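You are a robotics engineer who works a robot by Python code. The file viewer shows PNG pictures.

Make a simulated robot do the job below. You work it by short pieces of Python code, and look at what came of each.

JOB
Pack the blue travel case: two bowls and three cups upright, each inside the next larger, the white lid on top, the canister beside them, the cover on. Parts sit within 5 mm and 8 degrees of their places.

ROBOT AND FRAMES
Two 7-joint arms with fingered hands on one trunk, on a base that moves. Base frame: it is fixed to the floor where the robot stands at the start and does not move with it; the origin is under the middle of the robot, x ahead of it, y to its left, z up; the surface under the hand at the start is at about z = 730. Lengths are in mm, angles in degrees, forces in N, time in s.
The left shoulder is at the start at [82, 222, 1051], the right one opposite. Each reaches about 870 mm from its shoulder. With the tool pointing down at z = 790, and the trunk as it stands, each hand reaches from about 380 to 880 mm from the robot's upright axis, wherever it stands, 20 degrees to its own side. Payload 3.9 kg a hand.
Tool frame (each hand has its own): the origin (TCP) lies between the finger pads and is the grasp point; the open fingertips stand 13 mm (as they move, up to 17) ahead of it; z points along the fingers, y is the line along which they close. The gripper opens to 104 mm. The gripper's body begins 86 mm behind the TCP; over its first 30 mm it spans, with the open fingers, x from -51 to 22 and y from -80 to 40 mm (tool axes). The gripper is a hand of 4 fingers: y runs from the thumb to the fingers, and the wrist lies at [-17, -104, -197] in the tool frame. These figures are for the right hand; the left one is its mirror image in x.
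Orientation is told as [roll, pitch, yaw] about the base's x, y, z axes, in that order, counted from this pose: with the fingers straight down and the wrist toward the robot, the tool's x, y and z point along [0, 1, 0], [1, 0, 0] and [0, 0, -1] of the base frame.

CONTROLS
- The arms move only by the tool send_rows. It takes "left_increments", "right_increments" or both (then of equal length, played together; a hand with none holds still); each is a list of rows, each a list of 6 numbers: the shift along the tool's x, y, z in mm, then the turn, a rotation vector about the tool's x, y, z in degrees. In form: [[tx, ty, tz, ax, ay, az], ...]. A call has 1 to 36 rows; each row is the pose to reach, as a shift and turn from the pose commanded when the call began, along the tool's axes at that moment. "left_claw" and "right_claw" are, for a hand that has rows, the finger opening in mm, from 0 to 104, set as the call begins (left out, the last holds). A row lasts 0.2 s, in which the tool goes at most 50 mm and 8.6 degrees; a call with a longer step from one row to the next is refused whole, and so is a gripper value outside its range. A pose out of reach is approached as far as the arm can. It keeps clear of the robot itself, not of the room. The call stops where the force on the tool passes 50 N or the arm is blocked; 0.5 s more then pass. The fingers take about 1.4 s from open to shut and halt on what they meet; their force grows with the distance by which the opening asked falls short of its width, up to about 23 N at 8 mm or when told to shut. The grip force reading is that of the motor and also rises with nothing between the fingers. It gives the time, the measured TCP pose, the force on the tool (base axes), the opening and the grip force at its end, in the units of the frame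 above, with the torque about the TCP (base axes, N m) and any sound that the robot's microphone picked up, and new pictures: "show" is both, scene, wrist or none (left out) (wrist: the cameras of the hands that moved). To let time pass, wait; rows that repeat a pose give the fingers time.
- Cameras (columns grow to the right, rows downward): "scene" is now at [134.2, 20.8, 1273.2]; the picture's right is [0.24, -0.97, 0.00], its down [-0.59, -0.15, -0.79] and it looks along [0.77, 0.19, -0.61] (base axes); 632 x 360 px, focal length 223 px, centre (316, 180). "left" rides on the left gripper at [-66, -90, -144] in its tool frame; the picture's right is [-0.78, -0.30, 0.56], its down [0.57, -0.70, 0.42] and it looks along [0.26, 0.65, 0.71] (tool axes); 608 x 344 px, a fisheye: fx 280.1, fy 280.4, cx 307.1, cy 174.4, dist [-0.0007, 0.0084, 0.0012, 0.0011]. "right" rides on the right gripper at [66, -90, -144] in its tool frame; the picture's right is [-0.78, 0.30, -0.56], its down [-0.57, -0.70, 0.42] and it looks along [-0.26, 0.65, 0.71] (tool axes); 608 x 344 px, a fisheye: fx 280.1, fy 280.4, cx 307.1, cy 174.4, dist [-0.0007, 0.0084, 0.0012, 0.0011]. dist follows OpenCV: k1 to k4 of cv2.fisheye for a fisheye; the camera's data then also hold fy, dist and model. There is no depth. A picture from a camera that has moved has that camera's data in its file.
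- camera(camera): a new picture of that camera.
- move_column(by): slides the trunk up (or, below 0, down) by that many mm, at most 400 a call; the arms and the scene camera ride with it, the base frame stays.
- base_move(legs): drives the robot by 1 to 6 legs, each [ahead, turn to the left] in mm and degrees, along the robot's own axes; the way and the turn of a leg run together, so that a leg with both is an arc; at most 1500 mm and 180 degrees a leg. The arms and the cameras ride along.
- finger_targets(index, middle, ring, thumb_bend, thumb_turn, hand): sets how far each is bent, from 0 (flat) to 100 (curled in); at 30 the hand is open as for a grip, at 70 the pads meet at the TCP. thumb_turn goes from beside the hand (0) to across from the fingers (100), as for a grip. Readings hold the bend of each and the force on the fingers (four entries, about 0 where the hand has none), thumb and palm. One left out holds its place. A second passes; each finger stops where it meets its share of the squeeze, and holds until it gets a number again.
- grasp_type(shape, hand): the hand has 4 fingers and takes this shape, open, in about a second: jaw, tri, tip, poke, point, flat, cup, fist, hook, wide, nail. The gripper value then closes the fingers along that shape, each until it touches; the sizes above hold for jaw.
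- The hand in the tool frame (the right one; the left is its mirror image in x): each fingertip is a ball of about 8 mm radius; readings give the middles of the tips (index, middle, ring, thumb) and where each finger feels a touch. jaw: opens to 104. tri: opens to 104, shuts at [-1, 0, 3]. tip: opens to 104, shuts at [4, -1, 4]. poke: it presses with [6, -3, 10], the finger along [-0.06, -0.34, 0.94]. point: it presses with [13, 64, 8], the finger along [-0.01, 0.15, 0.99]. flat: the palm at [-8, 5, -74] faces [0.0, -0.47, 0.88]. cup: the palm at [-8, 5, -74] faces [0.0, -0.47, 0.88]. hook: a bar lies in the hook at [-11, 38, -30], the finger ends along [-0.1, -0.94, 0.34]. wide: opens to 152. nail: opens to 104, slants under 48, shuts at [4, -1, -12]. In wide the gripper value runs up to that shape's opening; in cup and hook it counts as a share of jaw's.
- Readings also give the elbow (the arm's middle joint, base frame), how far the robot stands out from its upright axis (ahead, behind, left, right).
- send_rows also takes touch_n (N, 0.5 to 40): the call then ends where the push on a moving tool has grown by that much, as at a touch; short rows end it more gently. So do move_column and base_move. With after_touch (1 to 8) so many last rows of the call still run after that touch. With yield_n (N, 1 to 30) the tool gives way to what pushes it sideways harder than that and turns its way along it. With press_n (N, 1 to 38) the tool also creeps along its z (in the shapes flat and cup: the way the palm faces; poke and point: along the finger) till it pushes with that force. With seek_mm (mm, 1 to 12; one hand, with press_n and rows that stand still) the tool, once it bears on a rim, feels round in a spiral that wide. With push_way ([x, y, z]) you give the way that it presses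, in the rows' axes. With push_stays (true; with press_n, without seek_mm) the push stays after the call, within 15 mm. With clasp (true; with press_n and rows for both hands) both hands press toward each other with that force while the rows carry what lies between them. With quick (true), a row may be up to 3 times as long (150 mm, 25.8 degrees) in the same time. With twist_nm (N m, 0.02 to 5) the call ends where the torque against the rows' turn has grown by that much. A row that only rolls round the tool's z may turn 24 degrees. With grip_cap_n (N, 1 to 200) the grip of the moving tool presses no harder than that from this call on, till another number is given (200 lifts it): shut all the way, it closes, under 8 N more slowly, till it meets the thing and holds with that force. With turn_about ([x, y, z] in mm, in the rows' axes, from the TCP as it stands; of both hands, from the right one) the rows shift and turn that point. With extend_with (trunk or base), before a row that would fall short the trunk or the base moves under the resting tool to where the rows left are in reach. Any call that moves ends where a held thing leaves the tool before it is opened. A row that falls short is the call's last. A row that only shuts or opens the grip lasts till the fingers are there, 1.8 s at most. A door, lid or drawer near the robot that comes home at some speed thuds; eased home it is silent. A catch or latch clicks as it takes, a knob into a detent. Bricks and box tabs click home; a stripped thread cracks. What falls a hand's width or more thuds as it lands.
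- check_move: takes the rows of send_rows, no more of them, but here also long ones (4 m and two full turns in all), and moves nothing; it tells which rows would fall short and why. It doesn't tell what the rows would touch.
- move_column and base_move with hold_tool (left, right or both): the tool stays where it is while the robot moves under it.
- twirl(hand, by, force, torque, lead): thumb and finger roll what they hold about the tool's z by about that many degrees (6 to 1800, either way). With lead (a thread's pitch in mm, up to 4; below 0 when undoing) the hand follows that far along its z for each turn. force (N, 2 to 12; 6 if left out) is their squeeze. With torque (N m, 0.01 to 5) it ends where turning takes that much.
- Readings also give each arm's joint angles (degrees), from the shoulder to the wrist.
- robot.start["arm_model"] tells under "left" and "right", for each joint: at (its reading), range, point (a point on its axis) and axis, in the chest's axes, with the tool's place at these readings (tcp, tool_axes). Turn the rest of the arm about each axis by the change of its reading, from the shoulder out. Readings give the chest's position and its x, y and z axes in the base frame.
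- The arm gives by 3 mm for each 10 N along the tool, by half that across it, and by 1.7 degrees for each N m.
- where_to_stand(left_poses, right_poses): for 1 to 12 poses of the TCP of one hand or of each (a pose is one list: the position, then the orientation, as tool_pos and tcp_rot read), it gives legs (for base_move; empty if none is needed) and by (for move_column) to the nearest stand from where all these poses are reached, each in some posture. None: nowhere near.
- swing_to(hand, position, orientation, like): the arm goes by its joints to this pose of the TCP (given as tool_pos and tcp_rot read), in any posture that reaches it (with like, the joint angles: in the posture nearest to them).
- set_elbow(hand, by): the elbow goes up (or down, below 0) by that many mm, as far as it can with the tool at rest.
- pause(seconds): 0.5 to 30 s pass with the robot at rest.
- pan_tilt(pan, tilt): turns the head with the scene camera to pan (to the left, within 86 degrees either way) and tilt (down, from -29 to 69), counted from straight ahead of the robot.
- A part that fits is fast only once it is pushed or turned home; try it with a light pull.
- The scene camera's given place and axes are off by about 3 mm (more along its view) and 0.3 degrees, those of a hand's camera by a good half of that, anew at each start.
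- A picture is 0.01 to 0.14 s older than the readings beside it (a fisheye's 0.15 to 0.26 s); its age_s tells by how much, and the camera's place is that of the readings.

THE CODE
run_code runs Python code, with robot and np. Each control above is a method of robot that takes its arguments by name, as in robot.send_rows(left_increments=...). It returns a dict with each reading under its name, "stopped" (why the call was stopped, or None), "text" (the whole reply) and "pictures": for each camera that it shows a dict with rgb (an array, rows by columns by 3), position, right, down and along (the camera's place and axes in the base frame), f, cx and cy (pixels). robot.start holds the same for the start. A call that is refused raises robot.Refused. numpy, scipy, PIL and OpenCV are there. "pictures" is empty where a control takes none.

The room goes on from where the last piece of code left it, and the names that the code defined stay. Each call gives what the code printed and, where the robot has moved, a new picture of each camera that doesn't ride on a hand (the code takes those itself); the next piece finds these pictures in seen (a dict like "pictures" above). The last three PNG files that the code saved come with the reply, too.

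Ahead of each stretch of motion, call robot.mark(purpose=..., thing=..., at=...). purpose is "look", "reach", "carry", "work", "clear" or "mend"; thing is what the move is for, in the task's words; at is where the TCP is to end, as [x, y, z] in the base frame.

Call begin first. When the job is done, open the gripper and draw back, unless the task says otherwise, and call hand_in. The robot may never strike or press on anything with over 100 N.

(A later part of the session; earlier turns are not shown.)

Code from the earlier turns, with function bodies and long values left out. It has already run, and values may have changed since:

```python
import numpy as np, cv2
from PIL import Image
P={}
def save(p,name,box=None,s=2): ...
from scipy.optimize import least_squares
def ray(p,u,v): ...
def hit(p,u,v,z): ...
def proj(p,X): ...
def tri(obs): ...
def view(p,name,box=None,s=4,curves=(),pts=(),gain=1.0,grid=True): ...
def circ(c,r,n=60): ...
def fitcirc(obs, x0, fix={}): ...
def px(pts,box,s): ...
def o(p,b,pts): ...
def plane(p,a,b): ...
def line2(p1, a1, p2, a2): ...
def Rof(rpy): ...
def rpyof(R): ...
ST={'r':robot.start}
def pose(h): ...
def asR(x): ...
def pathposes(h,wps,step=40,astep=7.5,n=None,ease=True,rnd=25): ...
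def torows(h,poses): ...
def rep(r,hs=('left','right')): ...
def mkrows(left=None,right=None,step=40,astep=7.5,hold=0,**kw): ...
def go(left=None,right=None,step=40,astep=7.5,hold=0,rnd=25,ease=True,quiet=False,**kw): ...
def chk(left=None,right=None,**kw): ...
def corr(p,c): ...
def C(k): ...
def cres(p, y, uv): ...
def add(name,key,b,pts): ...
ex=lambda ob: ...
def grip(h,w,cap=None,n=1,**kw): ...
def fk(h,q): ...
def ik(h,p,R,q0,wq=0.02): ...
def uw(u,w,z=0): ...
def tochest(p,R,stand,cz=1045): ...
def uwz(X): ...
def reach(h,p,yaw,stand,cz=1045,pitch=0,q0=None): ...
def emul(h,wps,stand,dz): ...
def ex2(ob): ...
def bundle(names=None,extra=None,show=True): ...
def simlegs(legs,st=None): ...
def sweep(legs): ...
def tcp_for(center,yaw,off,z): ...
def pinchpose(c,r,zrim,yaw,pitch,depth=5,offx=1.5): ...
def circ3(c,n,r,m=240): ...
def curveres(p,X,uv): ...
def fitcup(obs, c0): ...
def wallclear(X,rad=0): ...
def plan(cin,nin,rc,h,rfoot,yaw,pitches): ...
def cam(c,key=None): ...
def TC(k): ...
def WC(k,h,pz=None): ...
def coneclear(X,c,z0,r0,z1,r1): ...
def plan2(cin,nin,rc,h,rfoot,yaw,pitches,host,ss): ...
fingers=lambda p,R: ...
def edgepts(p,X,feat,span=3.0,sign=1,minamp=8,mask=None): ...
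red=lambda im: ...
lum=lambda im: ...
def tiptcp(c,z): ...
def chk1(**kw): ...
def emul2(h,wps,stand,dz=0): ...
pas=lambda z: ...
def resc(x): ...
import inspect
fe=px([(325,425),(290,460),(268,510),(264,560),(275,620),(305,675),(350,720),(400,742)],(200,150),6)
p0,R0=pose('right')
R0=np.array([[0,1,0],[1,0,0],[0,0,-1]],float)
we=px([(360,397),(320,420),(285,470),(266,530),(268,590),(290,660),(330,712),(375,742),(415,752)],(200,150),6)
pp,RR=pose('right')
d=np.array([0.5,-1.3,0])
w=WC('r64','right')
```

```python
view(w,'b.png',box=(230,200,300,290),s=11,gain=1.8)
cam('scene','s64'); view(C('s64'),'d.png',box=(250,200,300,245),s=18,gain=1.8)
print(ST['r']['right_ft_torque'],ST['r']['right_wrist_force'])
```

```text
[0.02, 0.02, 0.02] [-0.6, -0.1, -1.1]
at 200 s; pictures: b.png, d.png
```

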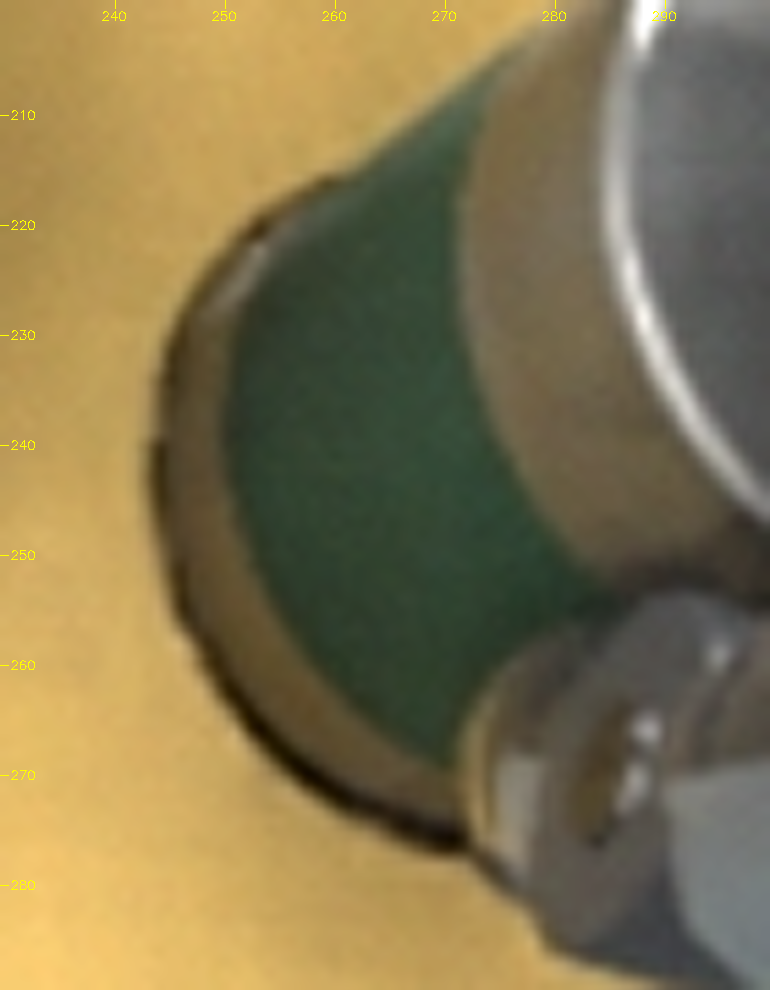

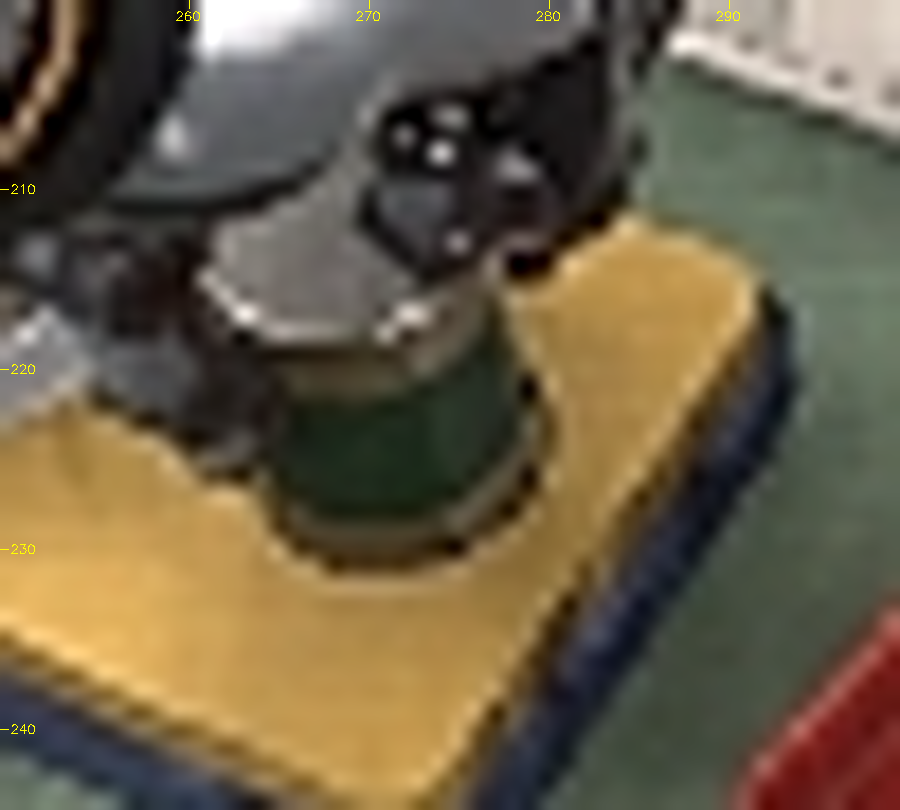

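```python
pp,RR=pose('right')
d=RR.T@np.array([-1.1,-0.3,0])
rows=[[float(d[0]*k),float(d[1]*k),0,0,0,0] for k in (0.5,1,1,1,1,1,1,1,1,1,1,1)]
r=robot.send_rows(right_increments=rows,press_n=3); ST['r']=r; rep(r,['right'])
cam('right','r65'); w=WC('r65','right'); print(pose('right')[0])
view(w,'b.png',box=(200,150,360,300),s=6,gain=1.3)
```

```text
t 202.5 stopped: None
  right [559.6, -10.3, 793.0] [-0.4, 0.0, -0.3] F [0.7, -1.1, -0.7] w 37.0 ff [6.8, 4.2, 0.0, 0.0, 9.7, 0.0] 
    tips [[8.6, 25.4, 3.9], [-11.1, 24.3, 3.3], [-30.9, -4.5, -63.7], [1.1, -30.6, 2.8]] J [85.3, -5.8, -81.4, 54.1, -130.9, 91.0, -70.9] elb [565.6, -334.8, 1092.5]
   ['left_mean force: [0.03, 0.15, 0.17]', 'right_mean force: [0.34, -0.15, -0.23]', 'right_touch: [[6.8, 20.5, 3.8], [-7.7, 19.4, 4.4], -, [0.9, -23.3, 2.7]]', "right joints allow a turn about the tool's z of: [10.0, -90.0]"]
[559.6 -10.3 793. ]
at 203 s; pictures: scene, b.png
```

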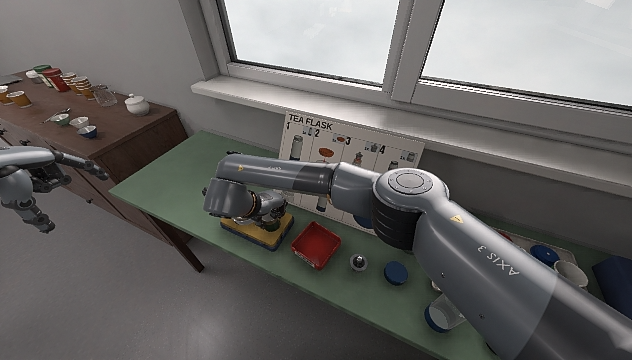

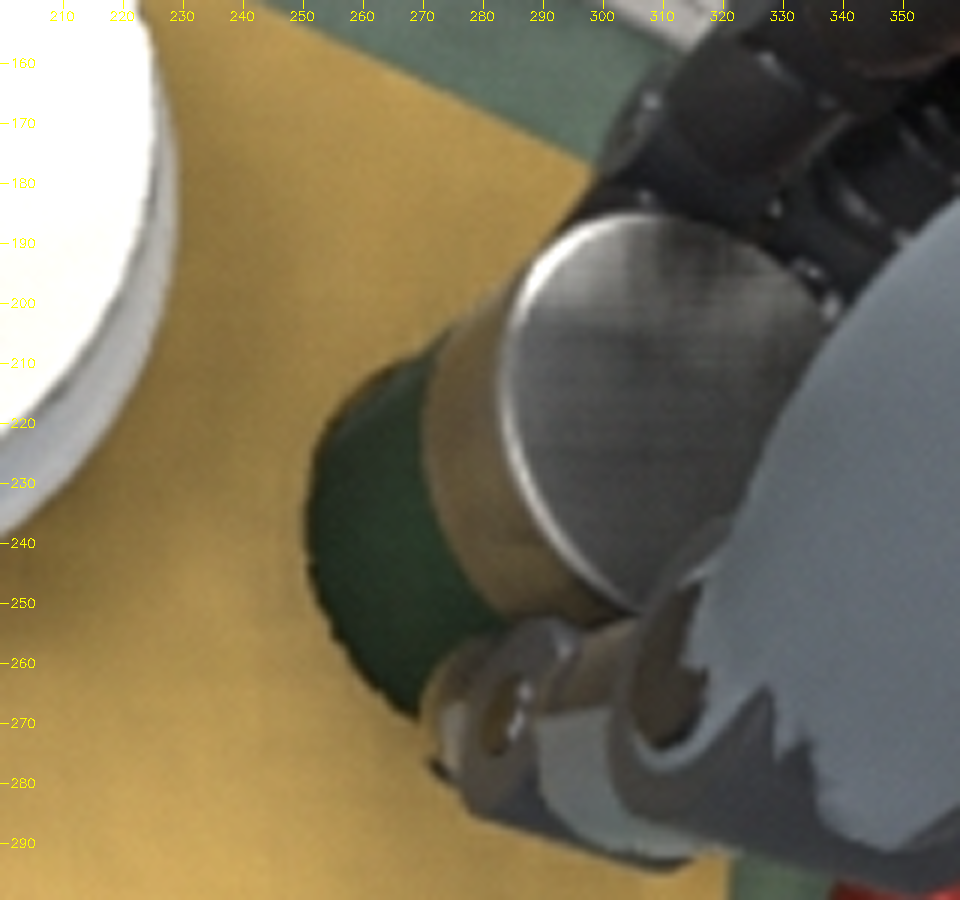

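```python
pp,RR=pose('right')
r=go(right=[(pp+[0,0,-15],None)],step=3,rnd=0,touch_n=4)
cam('right','r66'); w=WC('r66','right'); print(pose('right')[0])
view(w,'b.png',box=(200,150,360,300),s=6,gain=1.3)
```

```text
t 204.4 stopped: stopped in row 7 (right hand): the force on the tool changed by as much as was asked; the commanded pose now lies on the row's line, as far along as the tool got
  right [558.9, -9.6, 784.1] [-0.3, 0.0, -0.2] F [0.6, -1.5, 1.1] w 37.0 ff [7.1, 4.1, 0.0, 0.0, 9.7, 0.0] 
    tips [[8.6, 25.4, 3.9], [-10.8, 23.9, 4.0], [-30.9, -4.5, -63.7], [-0.3, -29.2, 2.6]] J [84.4, -6.5, -82.3, 53.1, -131.3, 89.9, -70.6] elb [562.2, -333.0, 1089.6]
   ['right_touch: [[7.6, 20.2, 3.9], [-9.1, 19.8, 3.5], -, [-0.4, -24.0, 2.6]]', "right joints allow a turn about the tool's z of: [10.0, -90.0]", "stopped in row 7 (right hand): the force on the tool changed by as much as was asked; the commanded pose now lies on the row's line, as far along as the tool got"]
[558.9  -9.6 784.1]
at 204 s; pictures: scene, b.png
```

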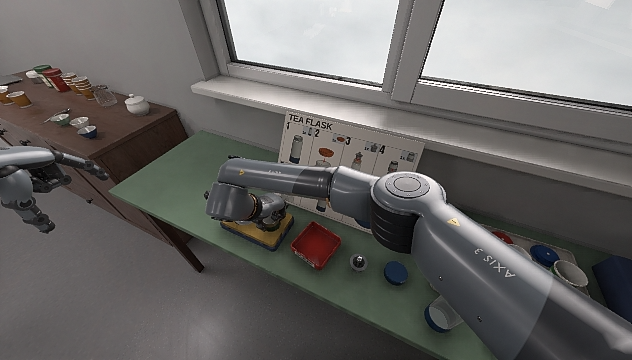

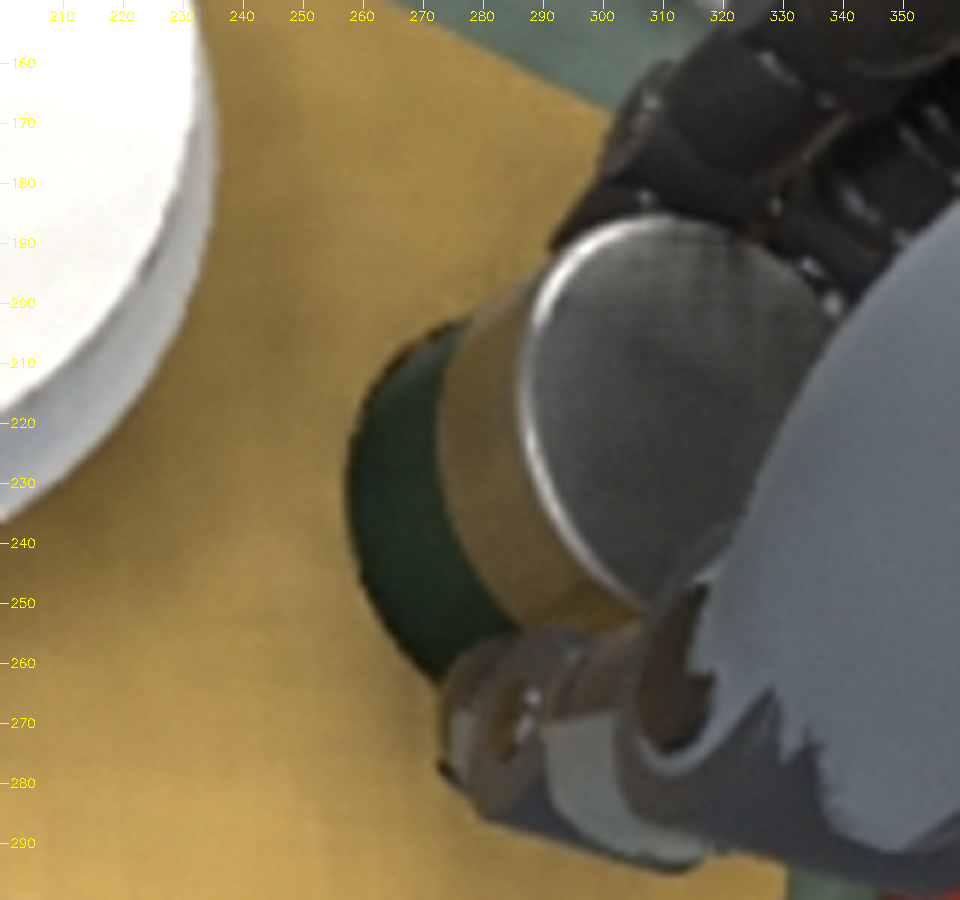

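```python
pp,RR=pose('right')
robot.mark(purpose='clear',thing='canister',at=[559,-15,885])
grip('right',62)
r=go(right=[(pp+[0,0,45],None),([559,-15,885],[0,0,0])],step=25)
cam('right','r67'); w=WC('r67','right'); print(pose('right')[0]); PZ={'r67':pose('right')}
view(w,'b.png',box=(60,100,400,344),s=4,gain=1.2)
```

```text
t 206.0 stopped: None
  right [557.8, -10.5, 782.0] [-0.4, 0.0, -0.2] F [-0.6, 0.0, 0.9] w 61.7 ff [0.0, 0.1, 0.1, 0.0, 0.0, 0.0] 
    tips [[10.4, 38.3, 4.0], [-11.7, 38.4, 3.6], [-30.2, -6.3, -54.5], [0.7, -40.0, 3.1]] J [84.4, -6.6, -82.3, 52.9, -131.3, 89.8, -70.6] elb [562.2, -333.0, 1089.6]
   ['left_mean force: [0.02, 0.15, -0.17]', 'right_mean force: [0.17, -0.45, 0.42]', "right joints allow a turn about the tool's z of: [10.0, -90.0]"]
   grip 0.0 bend [46.0, 46.0, 95.0, 46.0, 100.0]
t 207.6 stopped: None
  right [561.0, -15.2, 885.8] [0.3, 0.3, 0.0] F [0.2, -0.2, 0.4] w 61.8 ff [0.0, 0.0, 0.1, 0.1, 0.0, 0.1] 
    tips [[10.4, 38.3, 4.0], [-11.7, 38.4, 3.6], [-30.2, -6.3, -54.5], [0.7, -40.0, 3.1]] J [94.0, 1.6, -78.0, 63.2, -123.1, 96.7, -71.2] elb [587.9, -346.4, 1149.2]
   ["right joints allow a turn about the tool's z of: [20.0, -90.0]"]
[561.  -15.2 885.8]
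at 208 s; pictures: scene, b.png
```

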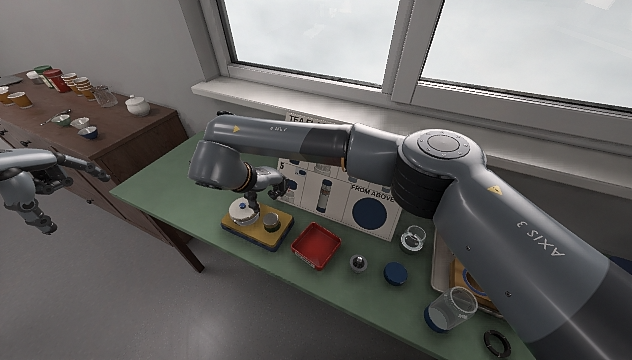

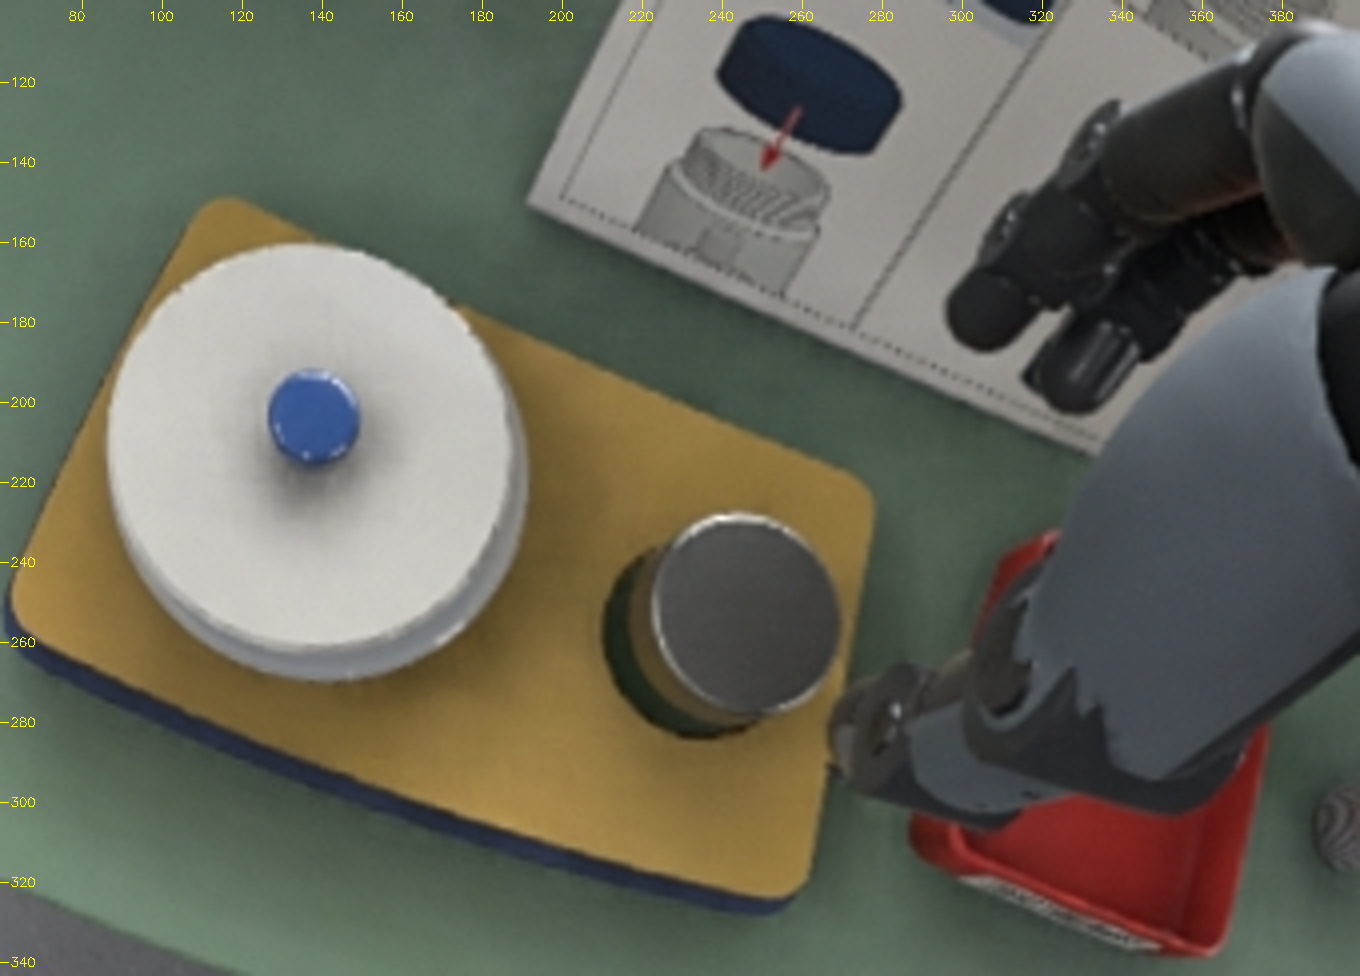

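```python
def rrect(c,yaw,a,b,rc,z,n=12,m=14):
    # a: half size along case 'x' (yaw dir), b: along case 'y'
    pts=[]
    for sx,sy,t0 in ((1,1,0),(-1,1,90),(-1,-1,180),(1,-1,270)):
        for t in np.radians(np.linspace(t0,t0+90,n)):
            pts.append([sx*(a-rc)+rc*np.cos(t),sy*(b-rc)+rc*np.sin(t)])
    out=[]
    for i in range(len(pts)):
        p_,q_=np.array(pts[i]),np.array(pts[(i+1)%len(pts)])
        k=max(1,int(np.linalg.norm(q_-p_)/4))
        out+= [p_+(q_-p_)*j/k for j in range(k)]
    out=np.array(out); y=np.radians(yaw); M=np.array([[np.cos(y),-np.sin(y)],[np.sin(y),np.cos(y)]])
    return np.c_[out@M.T+np.array(c[:2]),np.full(len(out),z)]
def sdrr(Xy,c,yaw,a,b,rc):
    y=np.radians(yaw); M=np.array([[np.cos(y),-np.sin(y)],[np.sin(y),np.cos(y)]])
    q=np.abs((Xy[:,:2]-np.array(c[:2]))@M)-np.array([a-rc,b-rc])
    return np.linalg.norm(np.maximum(q,0),axis=1)+np.minimum(q.max(1),0)-rc
def yellowedge(p,box,s=4):
    im=cv2.resize(np.ascontiguousarray(p['rgb'][box[1]:box[3],box[0]:box[2]]),None,fx=s,fy=s,interpolation=cv2.INTER_CUBIC).astype(float)
    m=((im[...,0]-im[...,2])>38)&(im[...,0]>im[...,1]*1.05)&(im[...,1]>im[...,0]*0.6)
    cs,_=cv2.findContours(m.astype(np.uint8),cv2.RETR_EXTERNAL,cv2.CHAIN_APPROX_NONE)
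    c=max(cs,key=cv2.contourArea)[:,0,:]
    return px(c[::6],box,s)
E=yellowedge(w,(50,130,300,340))
XE=np.array([hit(w,u,v,765.3) for u,v in E])
s_=least_squares(lambda x:sdrr(XE,x[:2],*x[2:]),[548,45,12,58,100,10],loss='cauchy',f_scale=0.6)
print(s_.x,np.median(np.abs(s_.fun))); FO=s_.x
ce=px([(740,511),(690,527),(655,570),(653,630),(690,690),(750,715),(810,692),(840,630),(825,560),(785,522)],(60,100),4)
print('can top',fitcirc([(w,ce)],[558,-11,799,23],{3:23}))
le=px([(310,243),(220,263),(140,330),(108,430),(130,540),(200,615),(310,648),(420,610),(495,520),(507,420),(460,320),(390,262)],(60,100),4)
print('lid',fitcirc([(w,le)],[538,84,798.5,43],{2:798.5}))
view(w,'b.png',box=(40,120,320,344),s=4.5,gain=1.2,curves=[rrect(FO[:2],*FO[2:],765.3)])
cam('scene','s67'); view(C('s67'),'c.png',box=(205,180,315,265),s=10,gain=1.4,curves=[rrect(FO[:2],*FO[2:],765.3)])
```

```text
[545.6  44.9  12.1  59.2  99.7  10.4] 0.28985065458889636
can top (array([557.2, -11.3, 803.3,  23. ]), np.float64(0.3631735152373849))
lid (array([536.9,  89. , 798.5,  43.9]), np.float64(0.5356287939901964))
at 208 s; pictures: b.png, c.png
```

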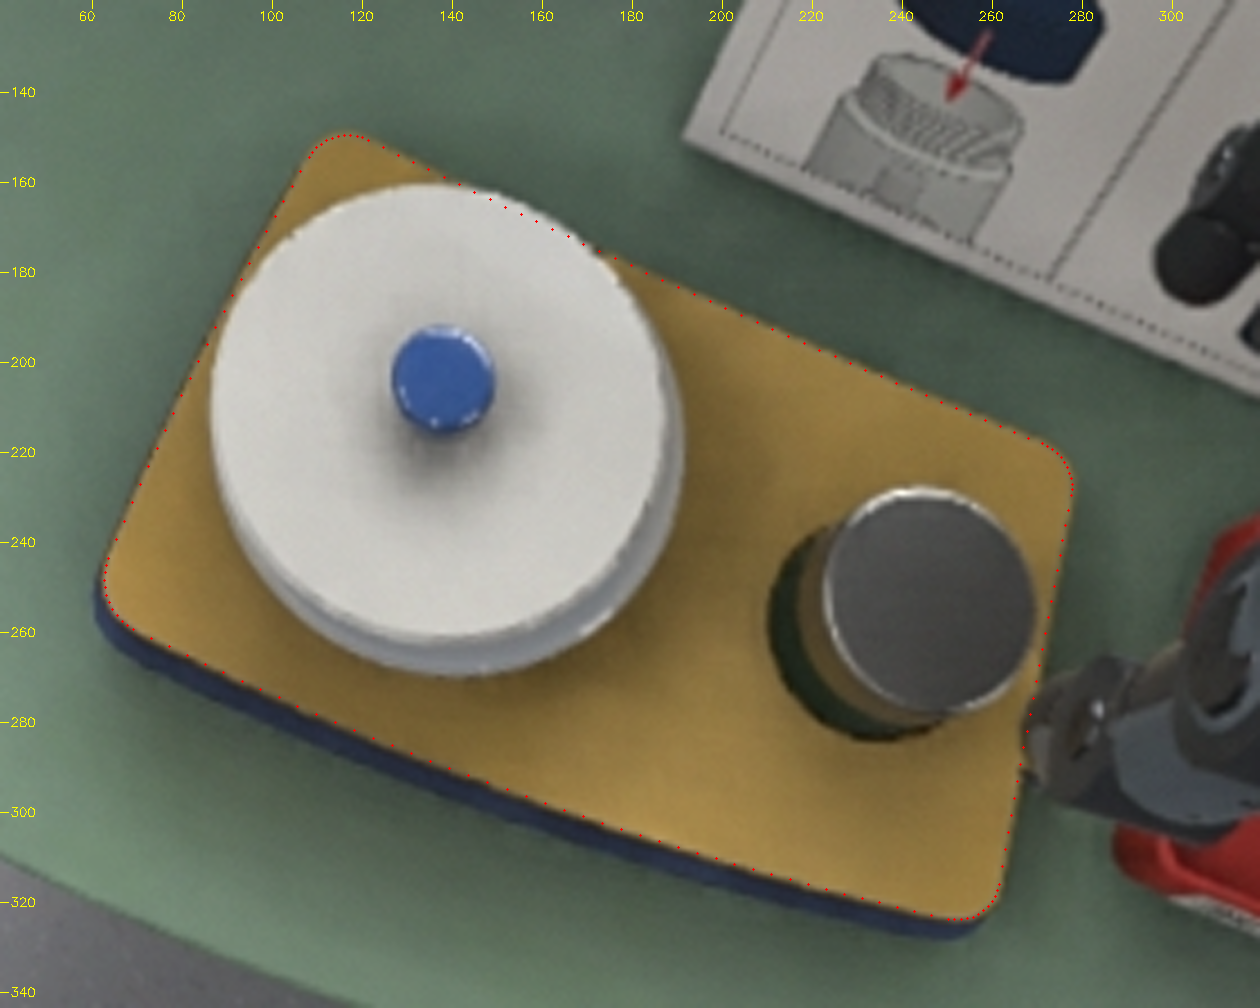

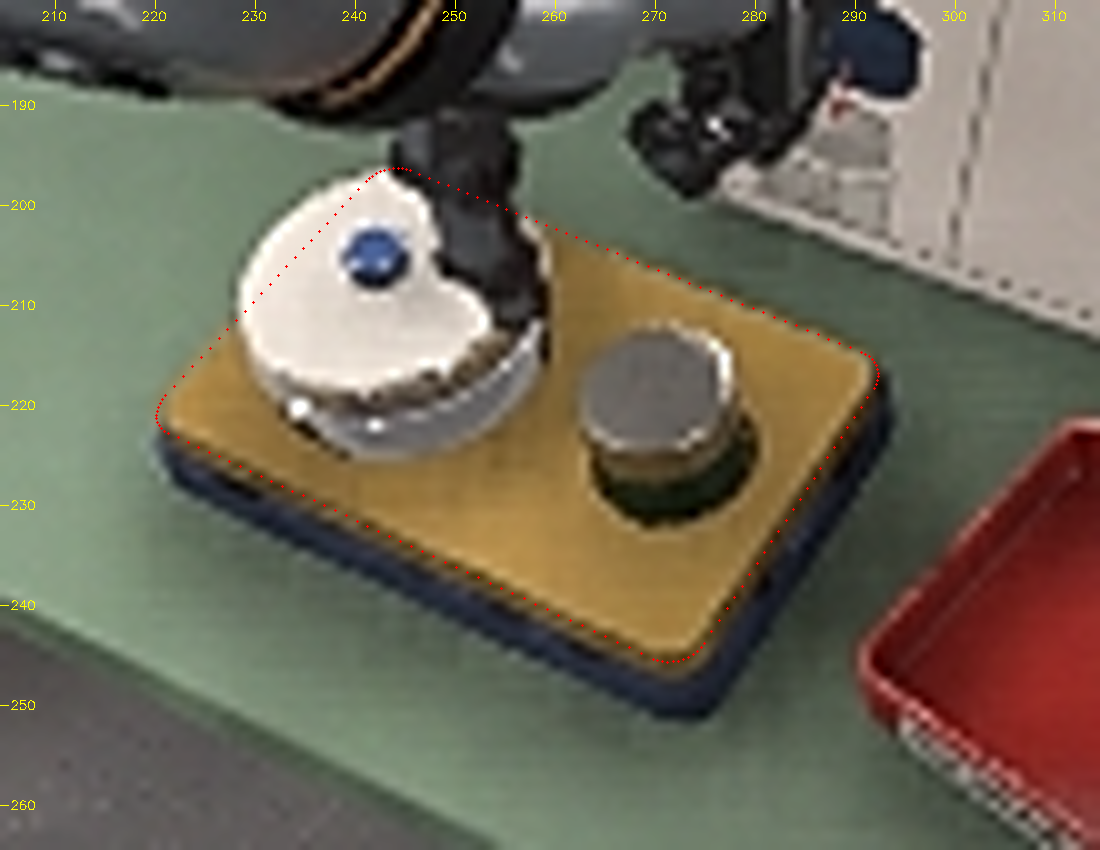

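```python
ge=px([(512,400),(528,470),(518,540),(480,610),(420,660),(340,682),(260,672),(190,635),(145,580)],(60,100),4)
for z in (786,790,794): print('glass',fitcirc([(w,ge)],[538,84,z,46],{2:z}))
print('glass r46',fitcirc([(w,ge)],[538,84,790,46],{3:46}))
print('lid r43.3',fitcirc([(w,le)],[538,84,798.5,43.3],{3:43.3}))
print('knob',hit(w,*px([(314,414)],(60,100),4)[0],811))
sc=C('s67')
print('knob scene',hit(sc,*px([(375,256)],(205,180),10)[0],811))
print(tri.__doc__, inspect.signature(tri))
print([k for k in P.keys()][-40:])
view(w,'b.png',box=(70,145,210,285),s=7,gain=1.0,curves=[circ([537.6,84.1,798.5],43.3),circ([537.6,84.1,790],46),circ([537.6,84.1,811],9)])
view(sc,'c.png',box=(220,190,270,235),s=20,gain=1.0,curves=[circ([537.6,84.1,798.5],43.3),circ([537.6,84.1,790],46),circ([537.6,84.1,811],9),circ([537.6,84.1,765.3],42.6)])
```

```text
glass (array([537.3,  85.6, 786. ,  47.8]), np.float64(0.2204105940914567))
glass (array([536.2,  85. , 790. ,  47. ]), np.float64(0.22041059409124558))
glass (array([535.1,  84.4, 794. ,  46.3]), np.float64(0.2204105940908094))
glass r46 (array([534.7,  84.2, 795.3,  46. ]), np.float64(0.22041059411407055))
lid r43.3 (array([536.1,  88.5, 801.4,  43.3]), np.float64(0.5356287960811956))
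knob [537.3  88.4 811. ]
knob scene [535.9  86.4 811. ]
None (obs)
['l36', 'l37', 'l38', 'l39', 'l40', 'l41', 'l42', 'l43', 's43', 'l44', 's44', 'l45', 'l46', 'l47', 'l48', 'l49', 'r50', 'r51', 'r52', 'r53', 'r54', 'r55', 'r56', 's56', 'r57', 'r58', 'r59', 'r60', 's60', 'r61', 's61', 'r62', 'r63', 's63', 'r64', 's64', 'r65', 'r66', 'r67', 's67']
at 208 s; pictures: b.png, c.png
```

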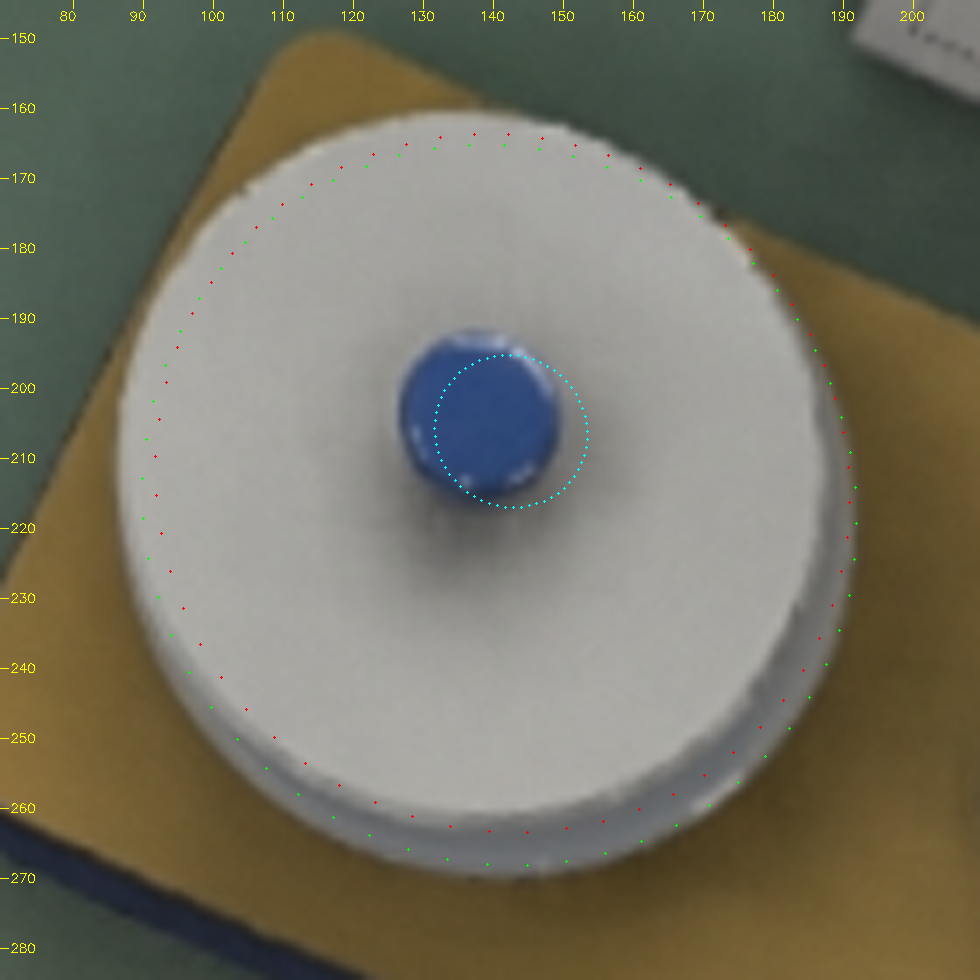

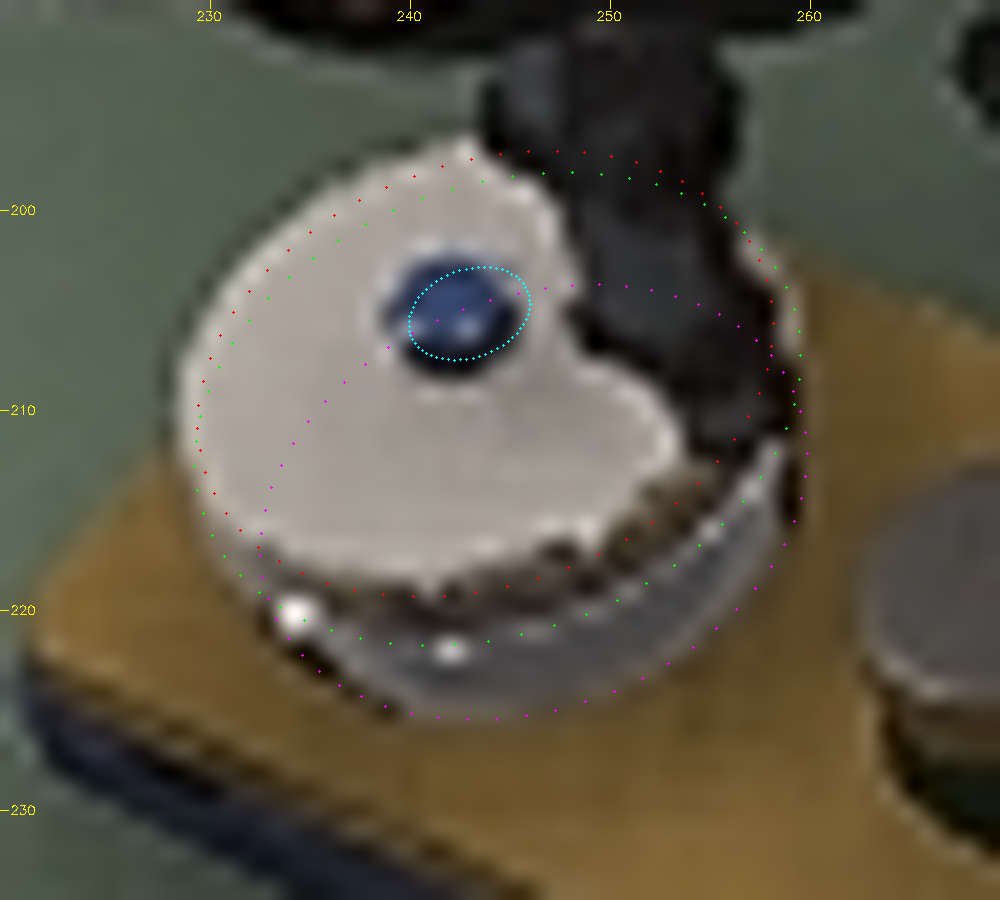

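```python
ks=[k for k in P.keys() if k[0] in 'lr']
print(ks)
good=[]
for k in ks:
    c=C(k); uv=proj(c,[537.6,84.1,790])[0]; d=np.linalg.norm(np.array(c['position'])-[537.6,84.1,790])
    if 0<uv[0]<608 and 0<uv[1]<344 and d<420: good.append((k,uv,d))
print([(g[0],int(g[2])) for g in good])
tiles=[]
for k,uv,d in good[-30:]:
    R_=int(280*62/d); im=np.pad(P[k]['rgb'],((200,200),(200,200),(0,0)))
    u,v=int(uv[0])+200,int(uv[1])+200
    t=cv2.resize(np.ascontiguousarray(im[v-R_:v+R_,u-R_:u+R_]),(230,230),interpolation=cv2.INTER_CUBIC)
    cv2.putText(t,k,(3,18),0,0.6,(255,255,0),2); tiles.append(t)
while len(tiles)%6: tiles.append(np.zeros((230,230,3),np.uint8))
Image.fromarray(np.vstack([np.hstack(tiles[i:i+6]) for i in range(0,len(tiles),6)])).save('a.png')
```

```text
['left', 'right', 'l1', 'r1', 'l2', 'l3', 'l4', 'l5', 'l6', 'l7', 'l8', 'r9', 'r10', 'r11', 'r12', 'r14', 'l14', 'r15', 'l15', 'r16', 'l17', 'l18', 'l19', 'l20', 'l21', 'l22', 'l23', 'l24', 'l25', 'l26', 'l27', 'l28', 'l29', 'l30', 'l31', 'l32', 'l33', 'l34', 'l35', 'l36', 'l37', 'l38', 'l39', 'l40', 'l41', 'l42', 'l43', 'l44', 'l45', 'l46', 'l47', 'l48', 'l49', 'r50', 'r51', 'r52', 'r53', 'r54', 'r55', 'r56', 'r57', 'r58', 'r59', 'r60', 'r61', 'r62', 'r63', 'r64', 'r65', 'r66', 'r67']
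[('left', 381), ('right', 378), ('l5', 204), ('l6', 177), ('l7', 323), ('r14', 239), ('r15', 191), ('r16', 191), ('l23', 218), ('l24', 184), ('l25', 184), ('l26', 182), ('l27', 181), ('l28', 181), ('l29', 211), ('l30', 182), ('l31', 175), ('l32', 178), ('l33', 216), ('l36', 206), ('l37', 184), ('l38', 216), ('l39', 168), ('l40', 161), ('l41', 208), ('l42', 184), ('l43', 218), ('l44', 218), ('l45', 230), ('l46', 197), ('l47', 195), ('l48', 195), ('l49', 243), ('r54', 231), ('r55', 213), ('r56', 201), ('r57', 249), ('r60', 229), ('r61', 229), ('r62', 219), ('r63', 177), ('r64', 175), ('r65', 164), ('r66', 156), ('r67', 250)]
at 208 s; pictures: a.png
```

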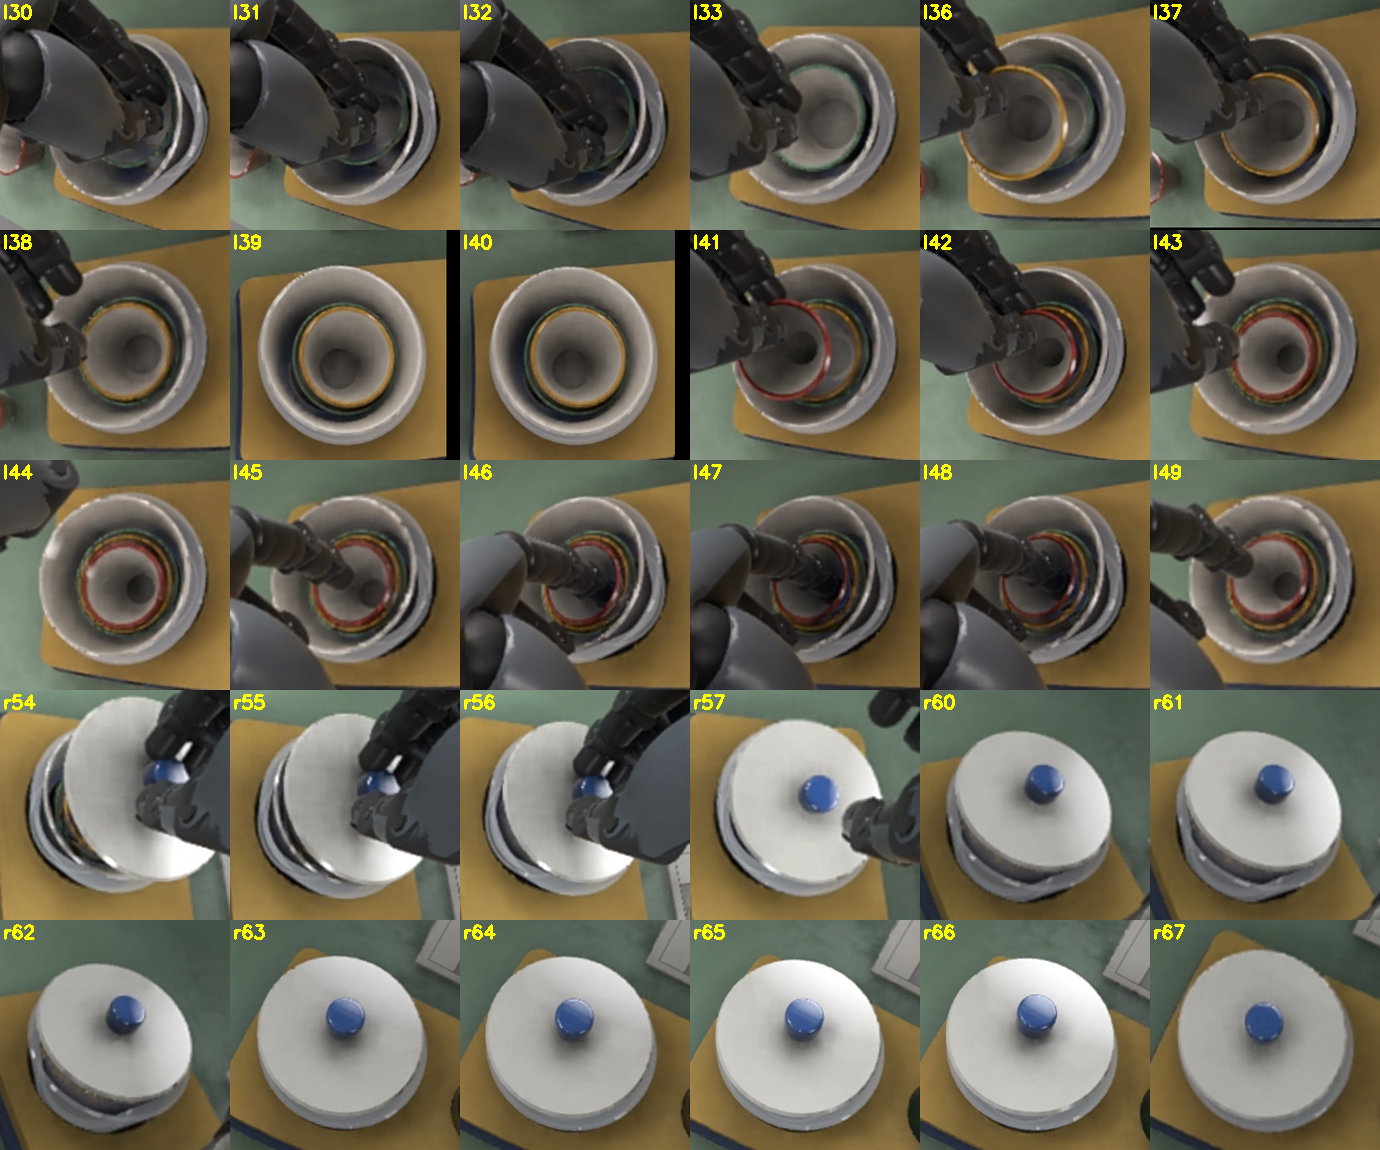

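```python
def boxat(c,X,rad):
    uv=proj(c,X)[0]; d=np.linalg.norm(np.array(c['position'])-X); R_=int(280*rad/d)
    return (max(0,int(uv[0])-R_),max(0,int(uv[1])-R_),min(608,int(uv[0])+R_),min(344,int(uv[1])+R_))
BX={}
for k,f in (('l49','a.png'),('r57','b.png'),('r61','c.png')):
    c=C(k); b=boxat(c,np.array([537.6,84.1,790]),66); BX[k]=b; print(k,b,c['position'])
    view(c,f,box=b,s=6.5,gain=1.15,curves=[circ([537.6,84.1,765.3],42.6),rrect(FO[:2],*FO[2:],765.3)],grid=False)
```

```text
l49 (239, 87, 389, 237) [ 509.9  -20.9 1008. ]
r57 (179, 177, 327, 325) [ 446.6   16.9 1011.9]
r61 (142, 46, 302, 206) [445.2 -31.1 966.2]
at 208 s; pictures: a.png, b.png, c.png
```

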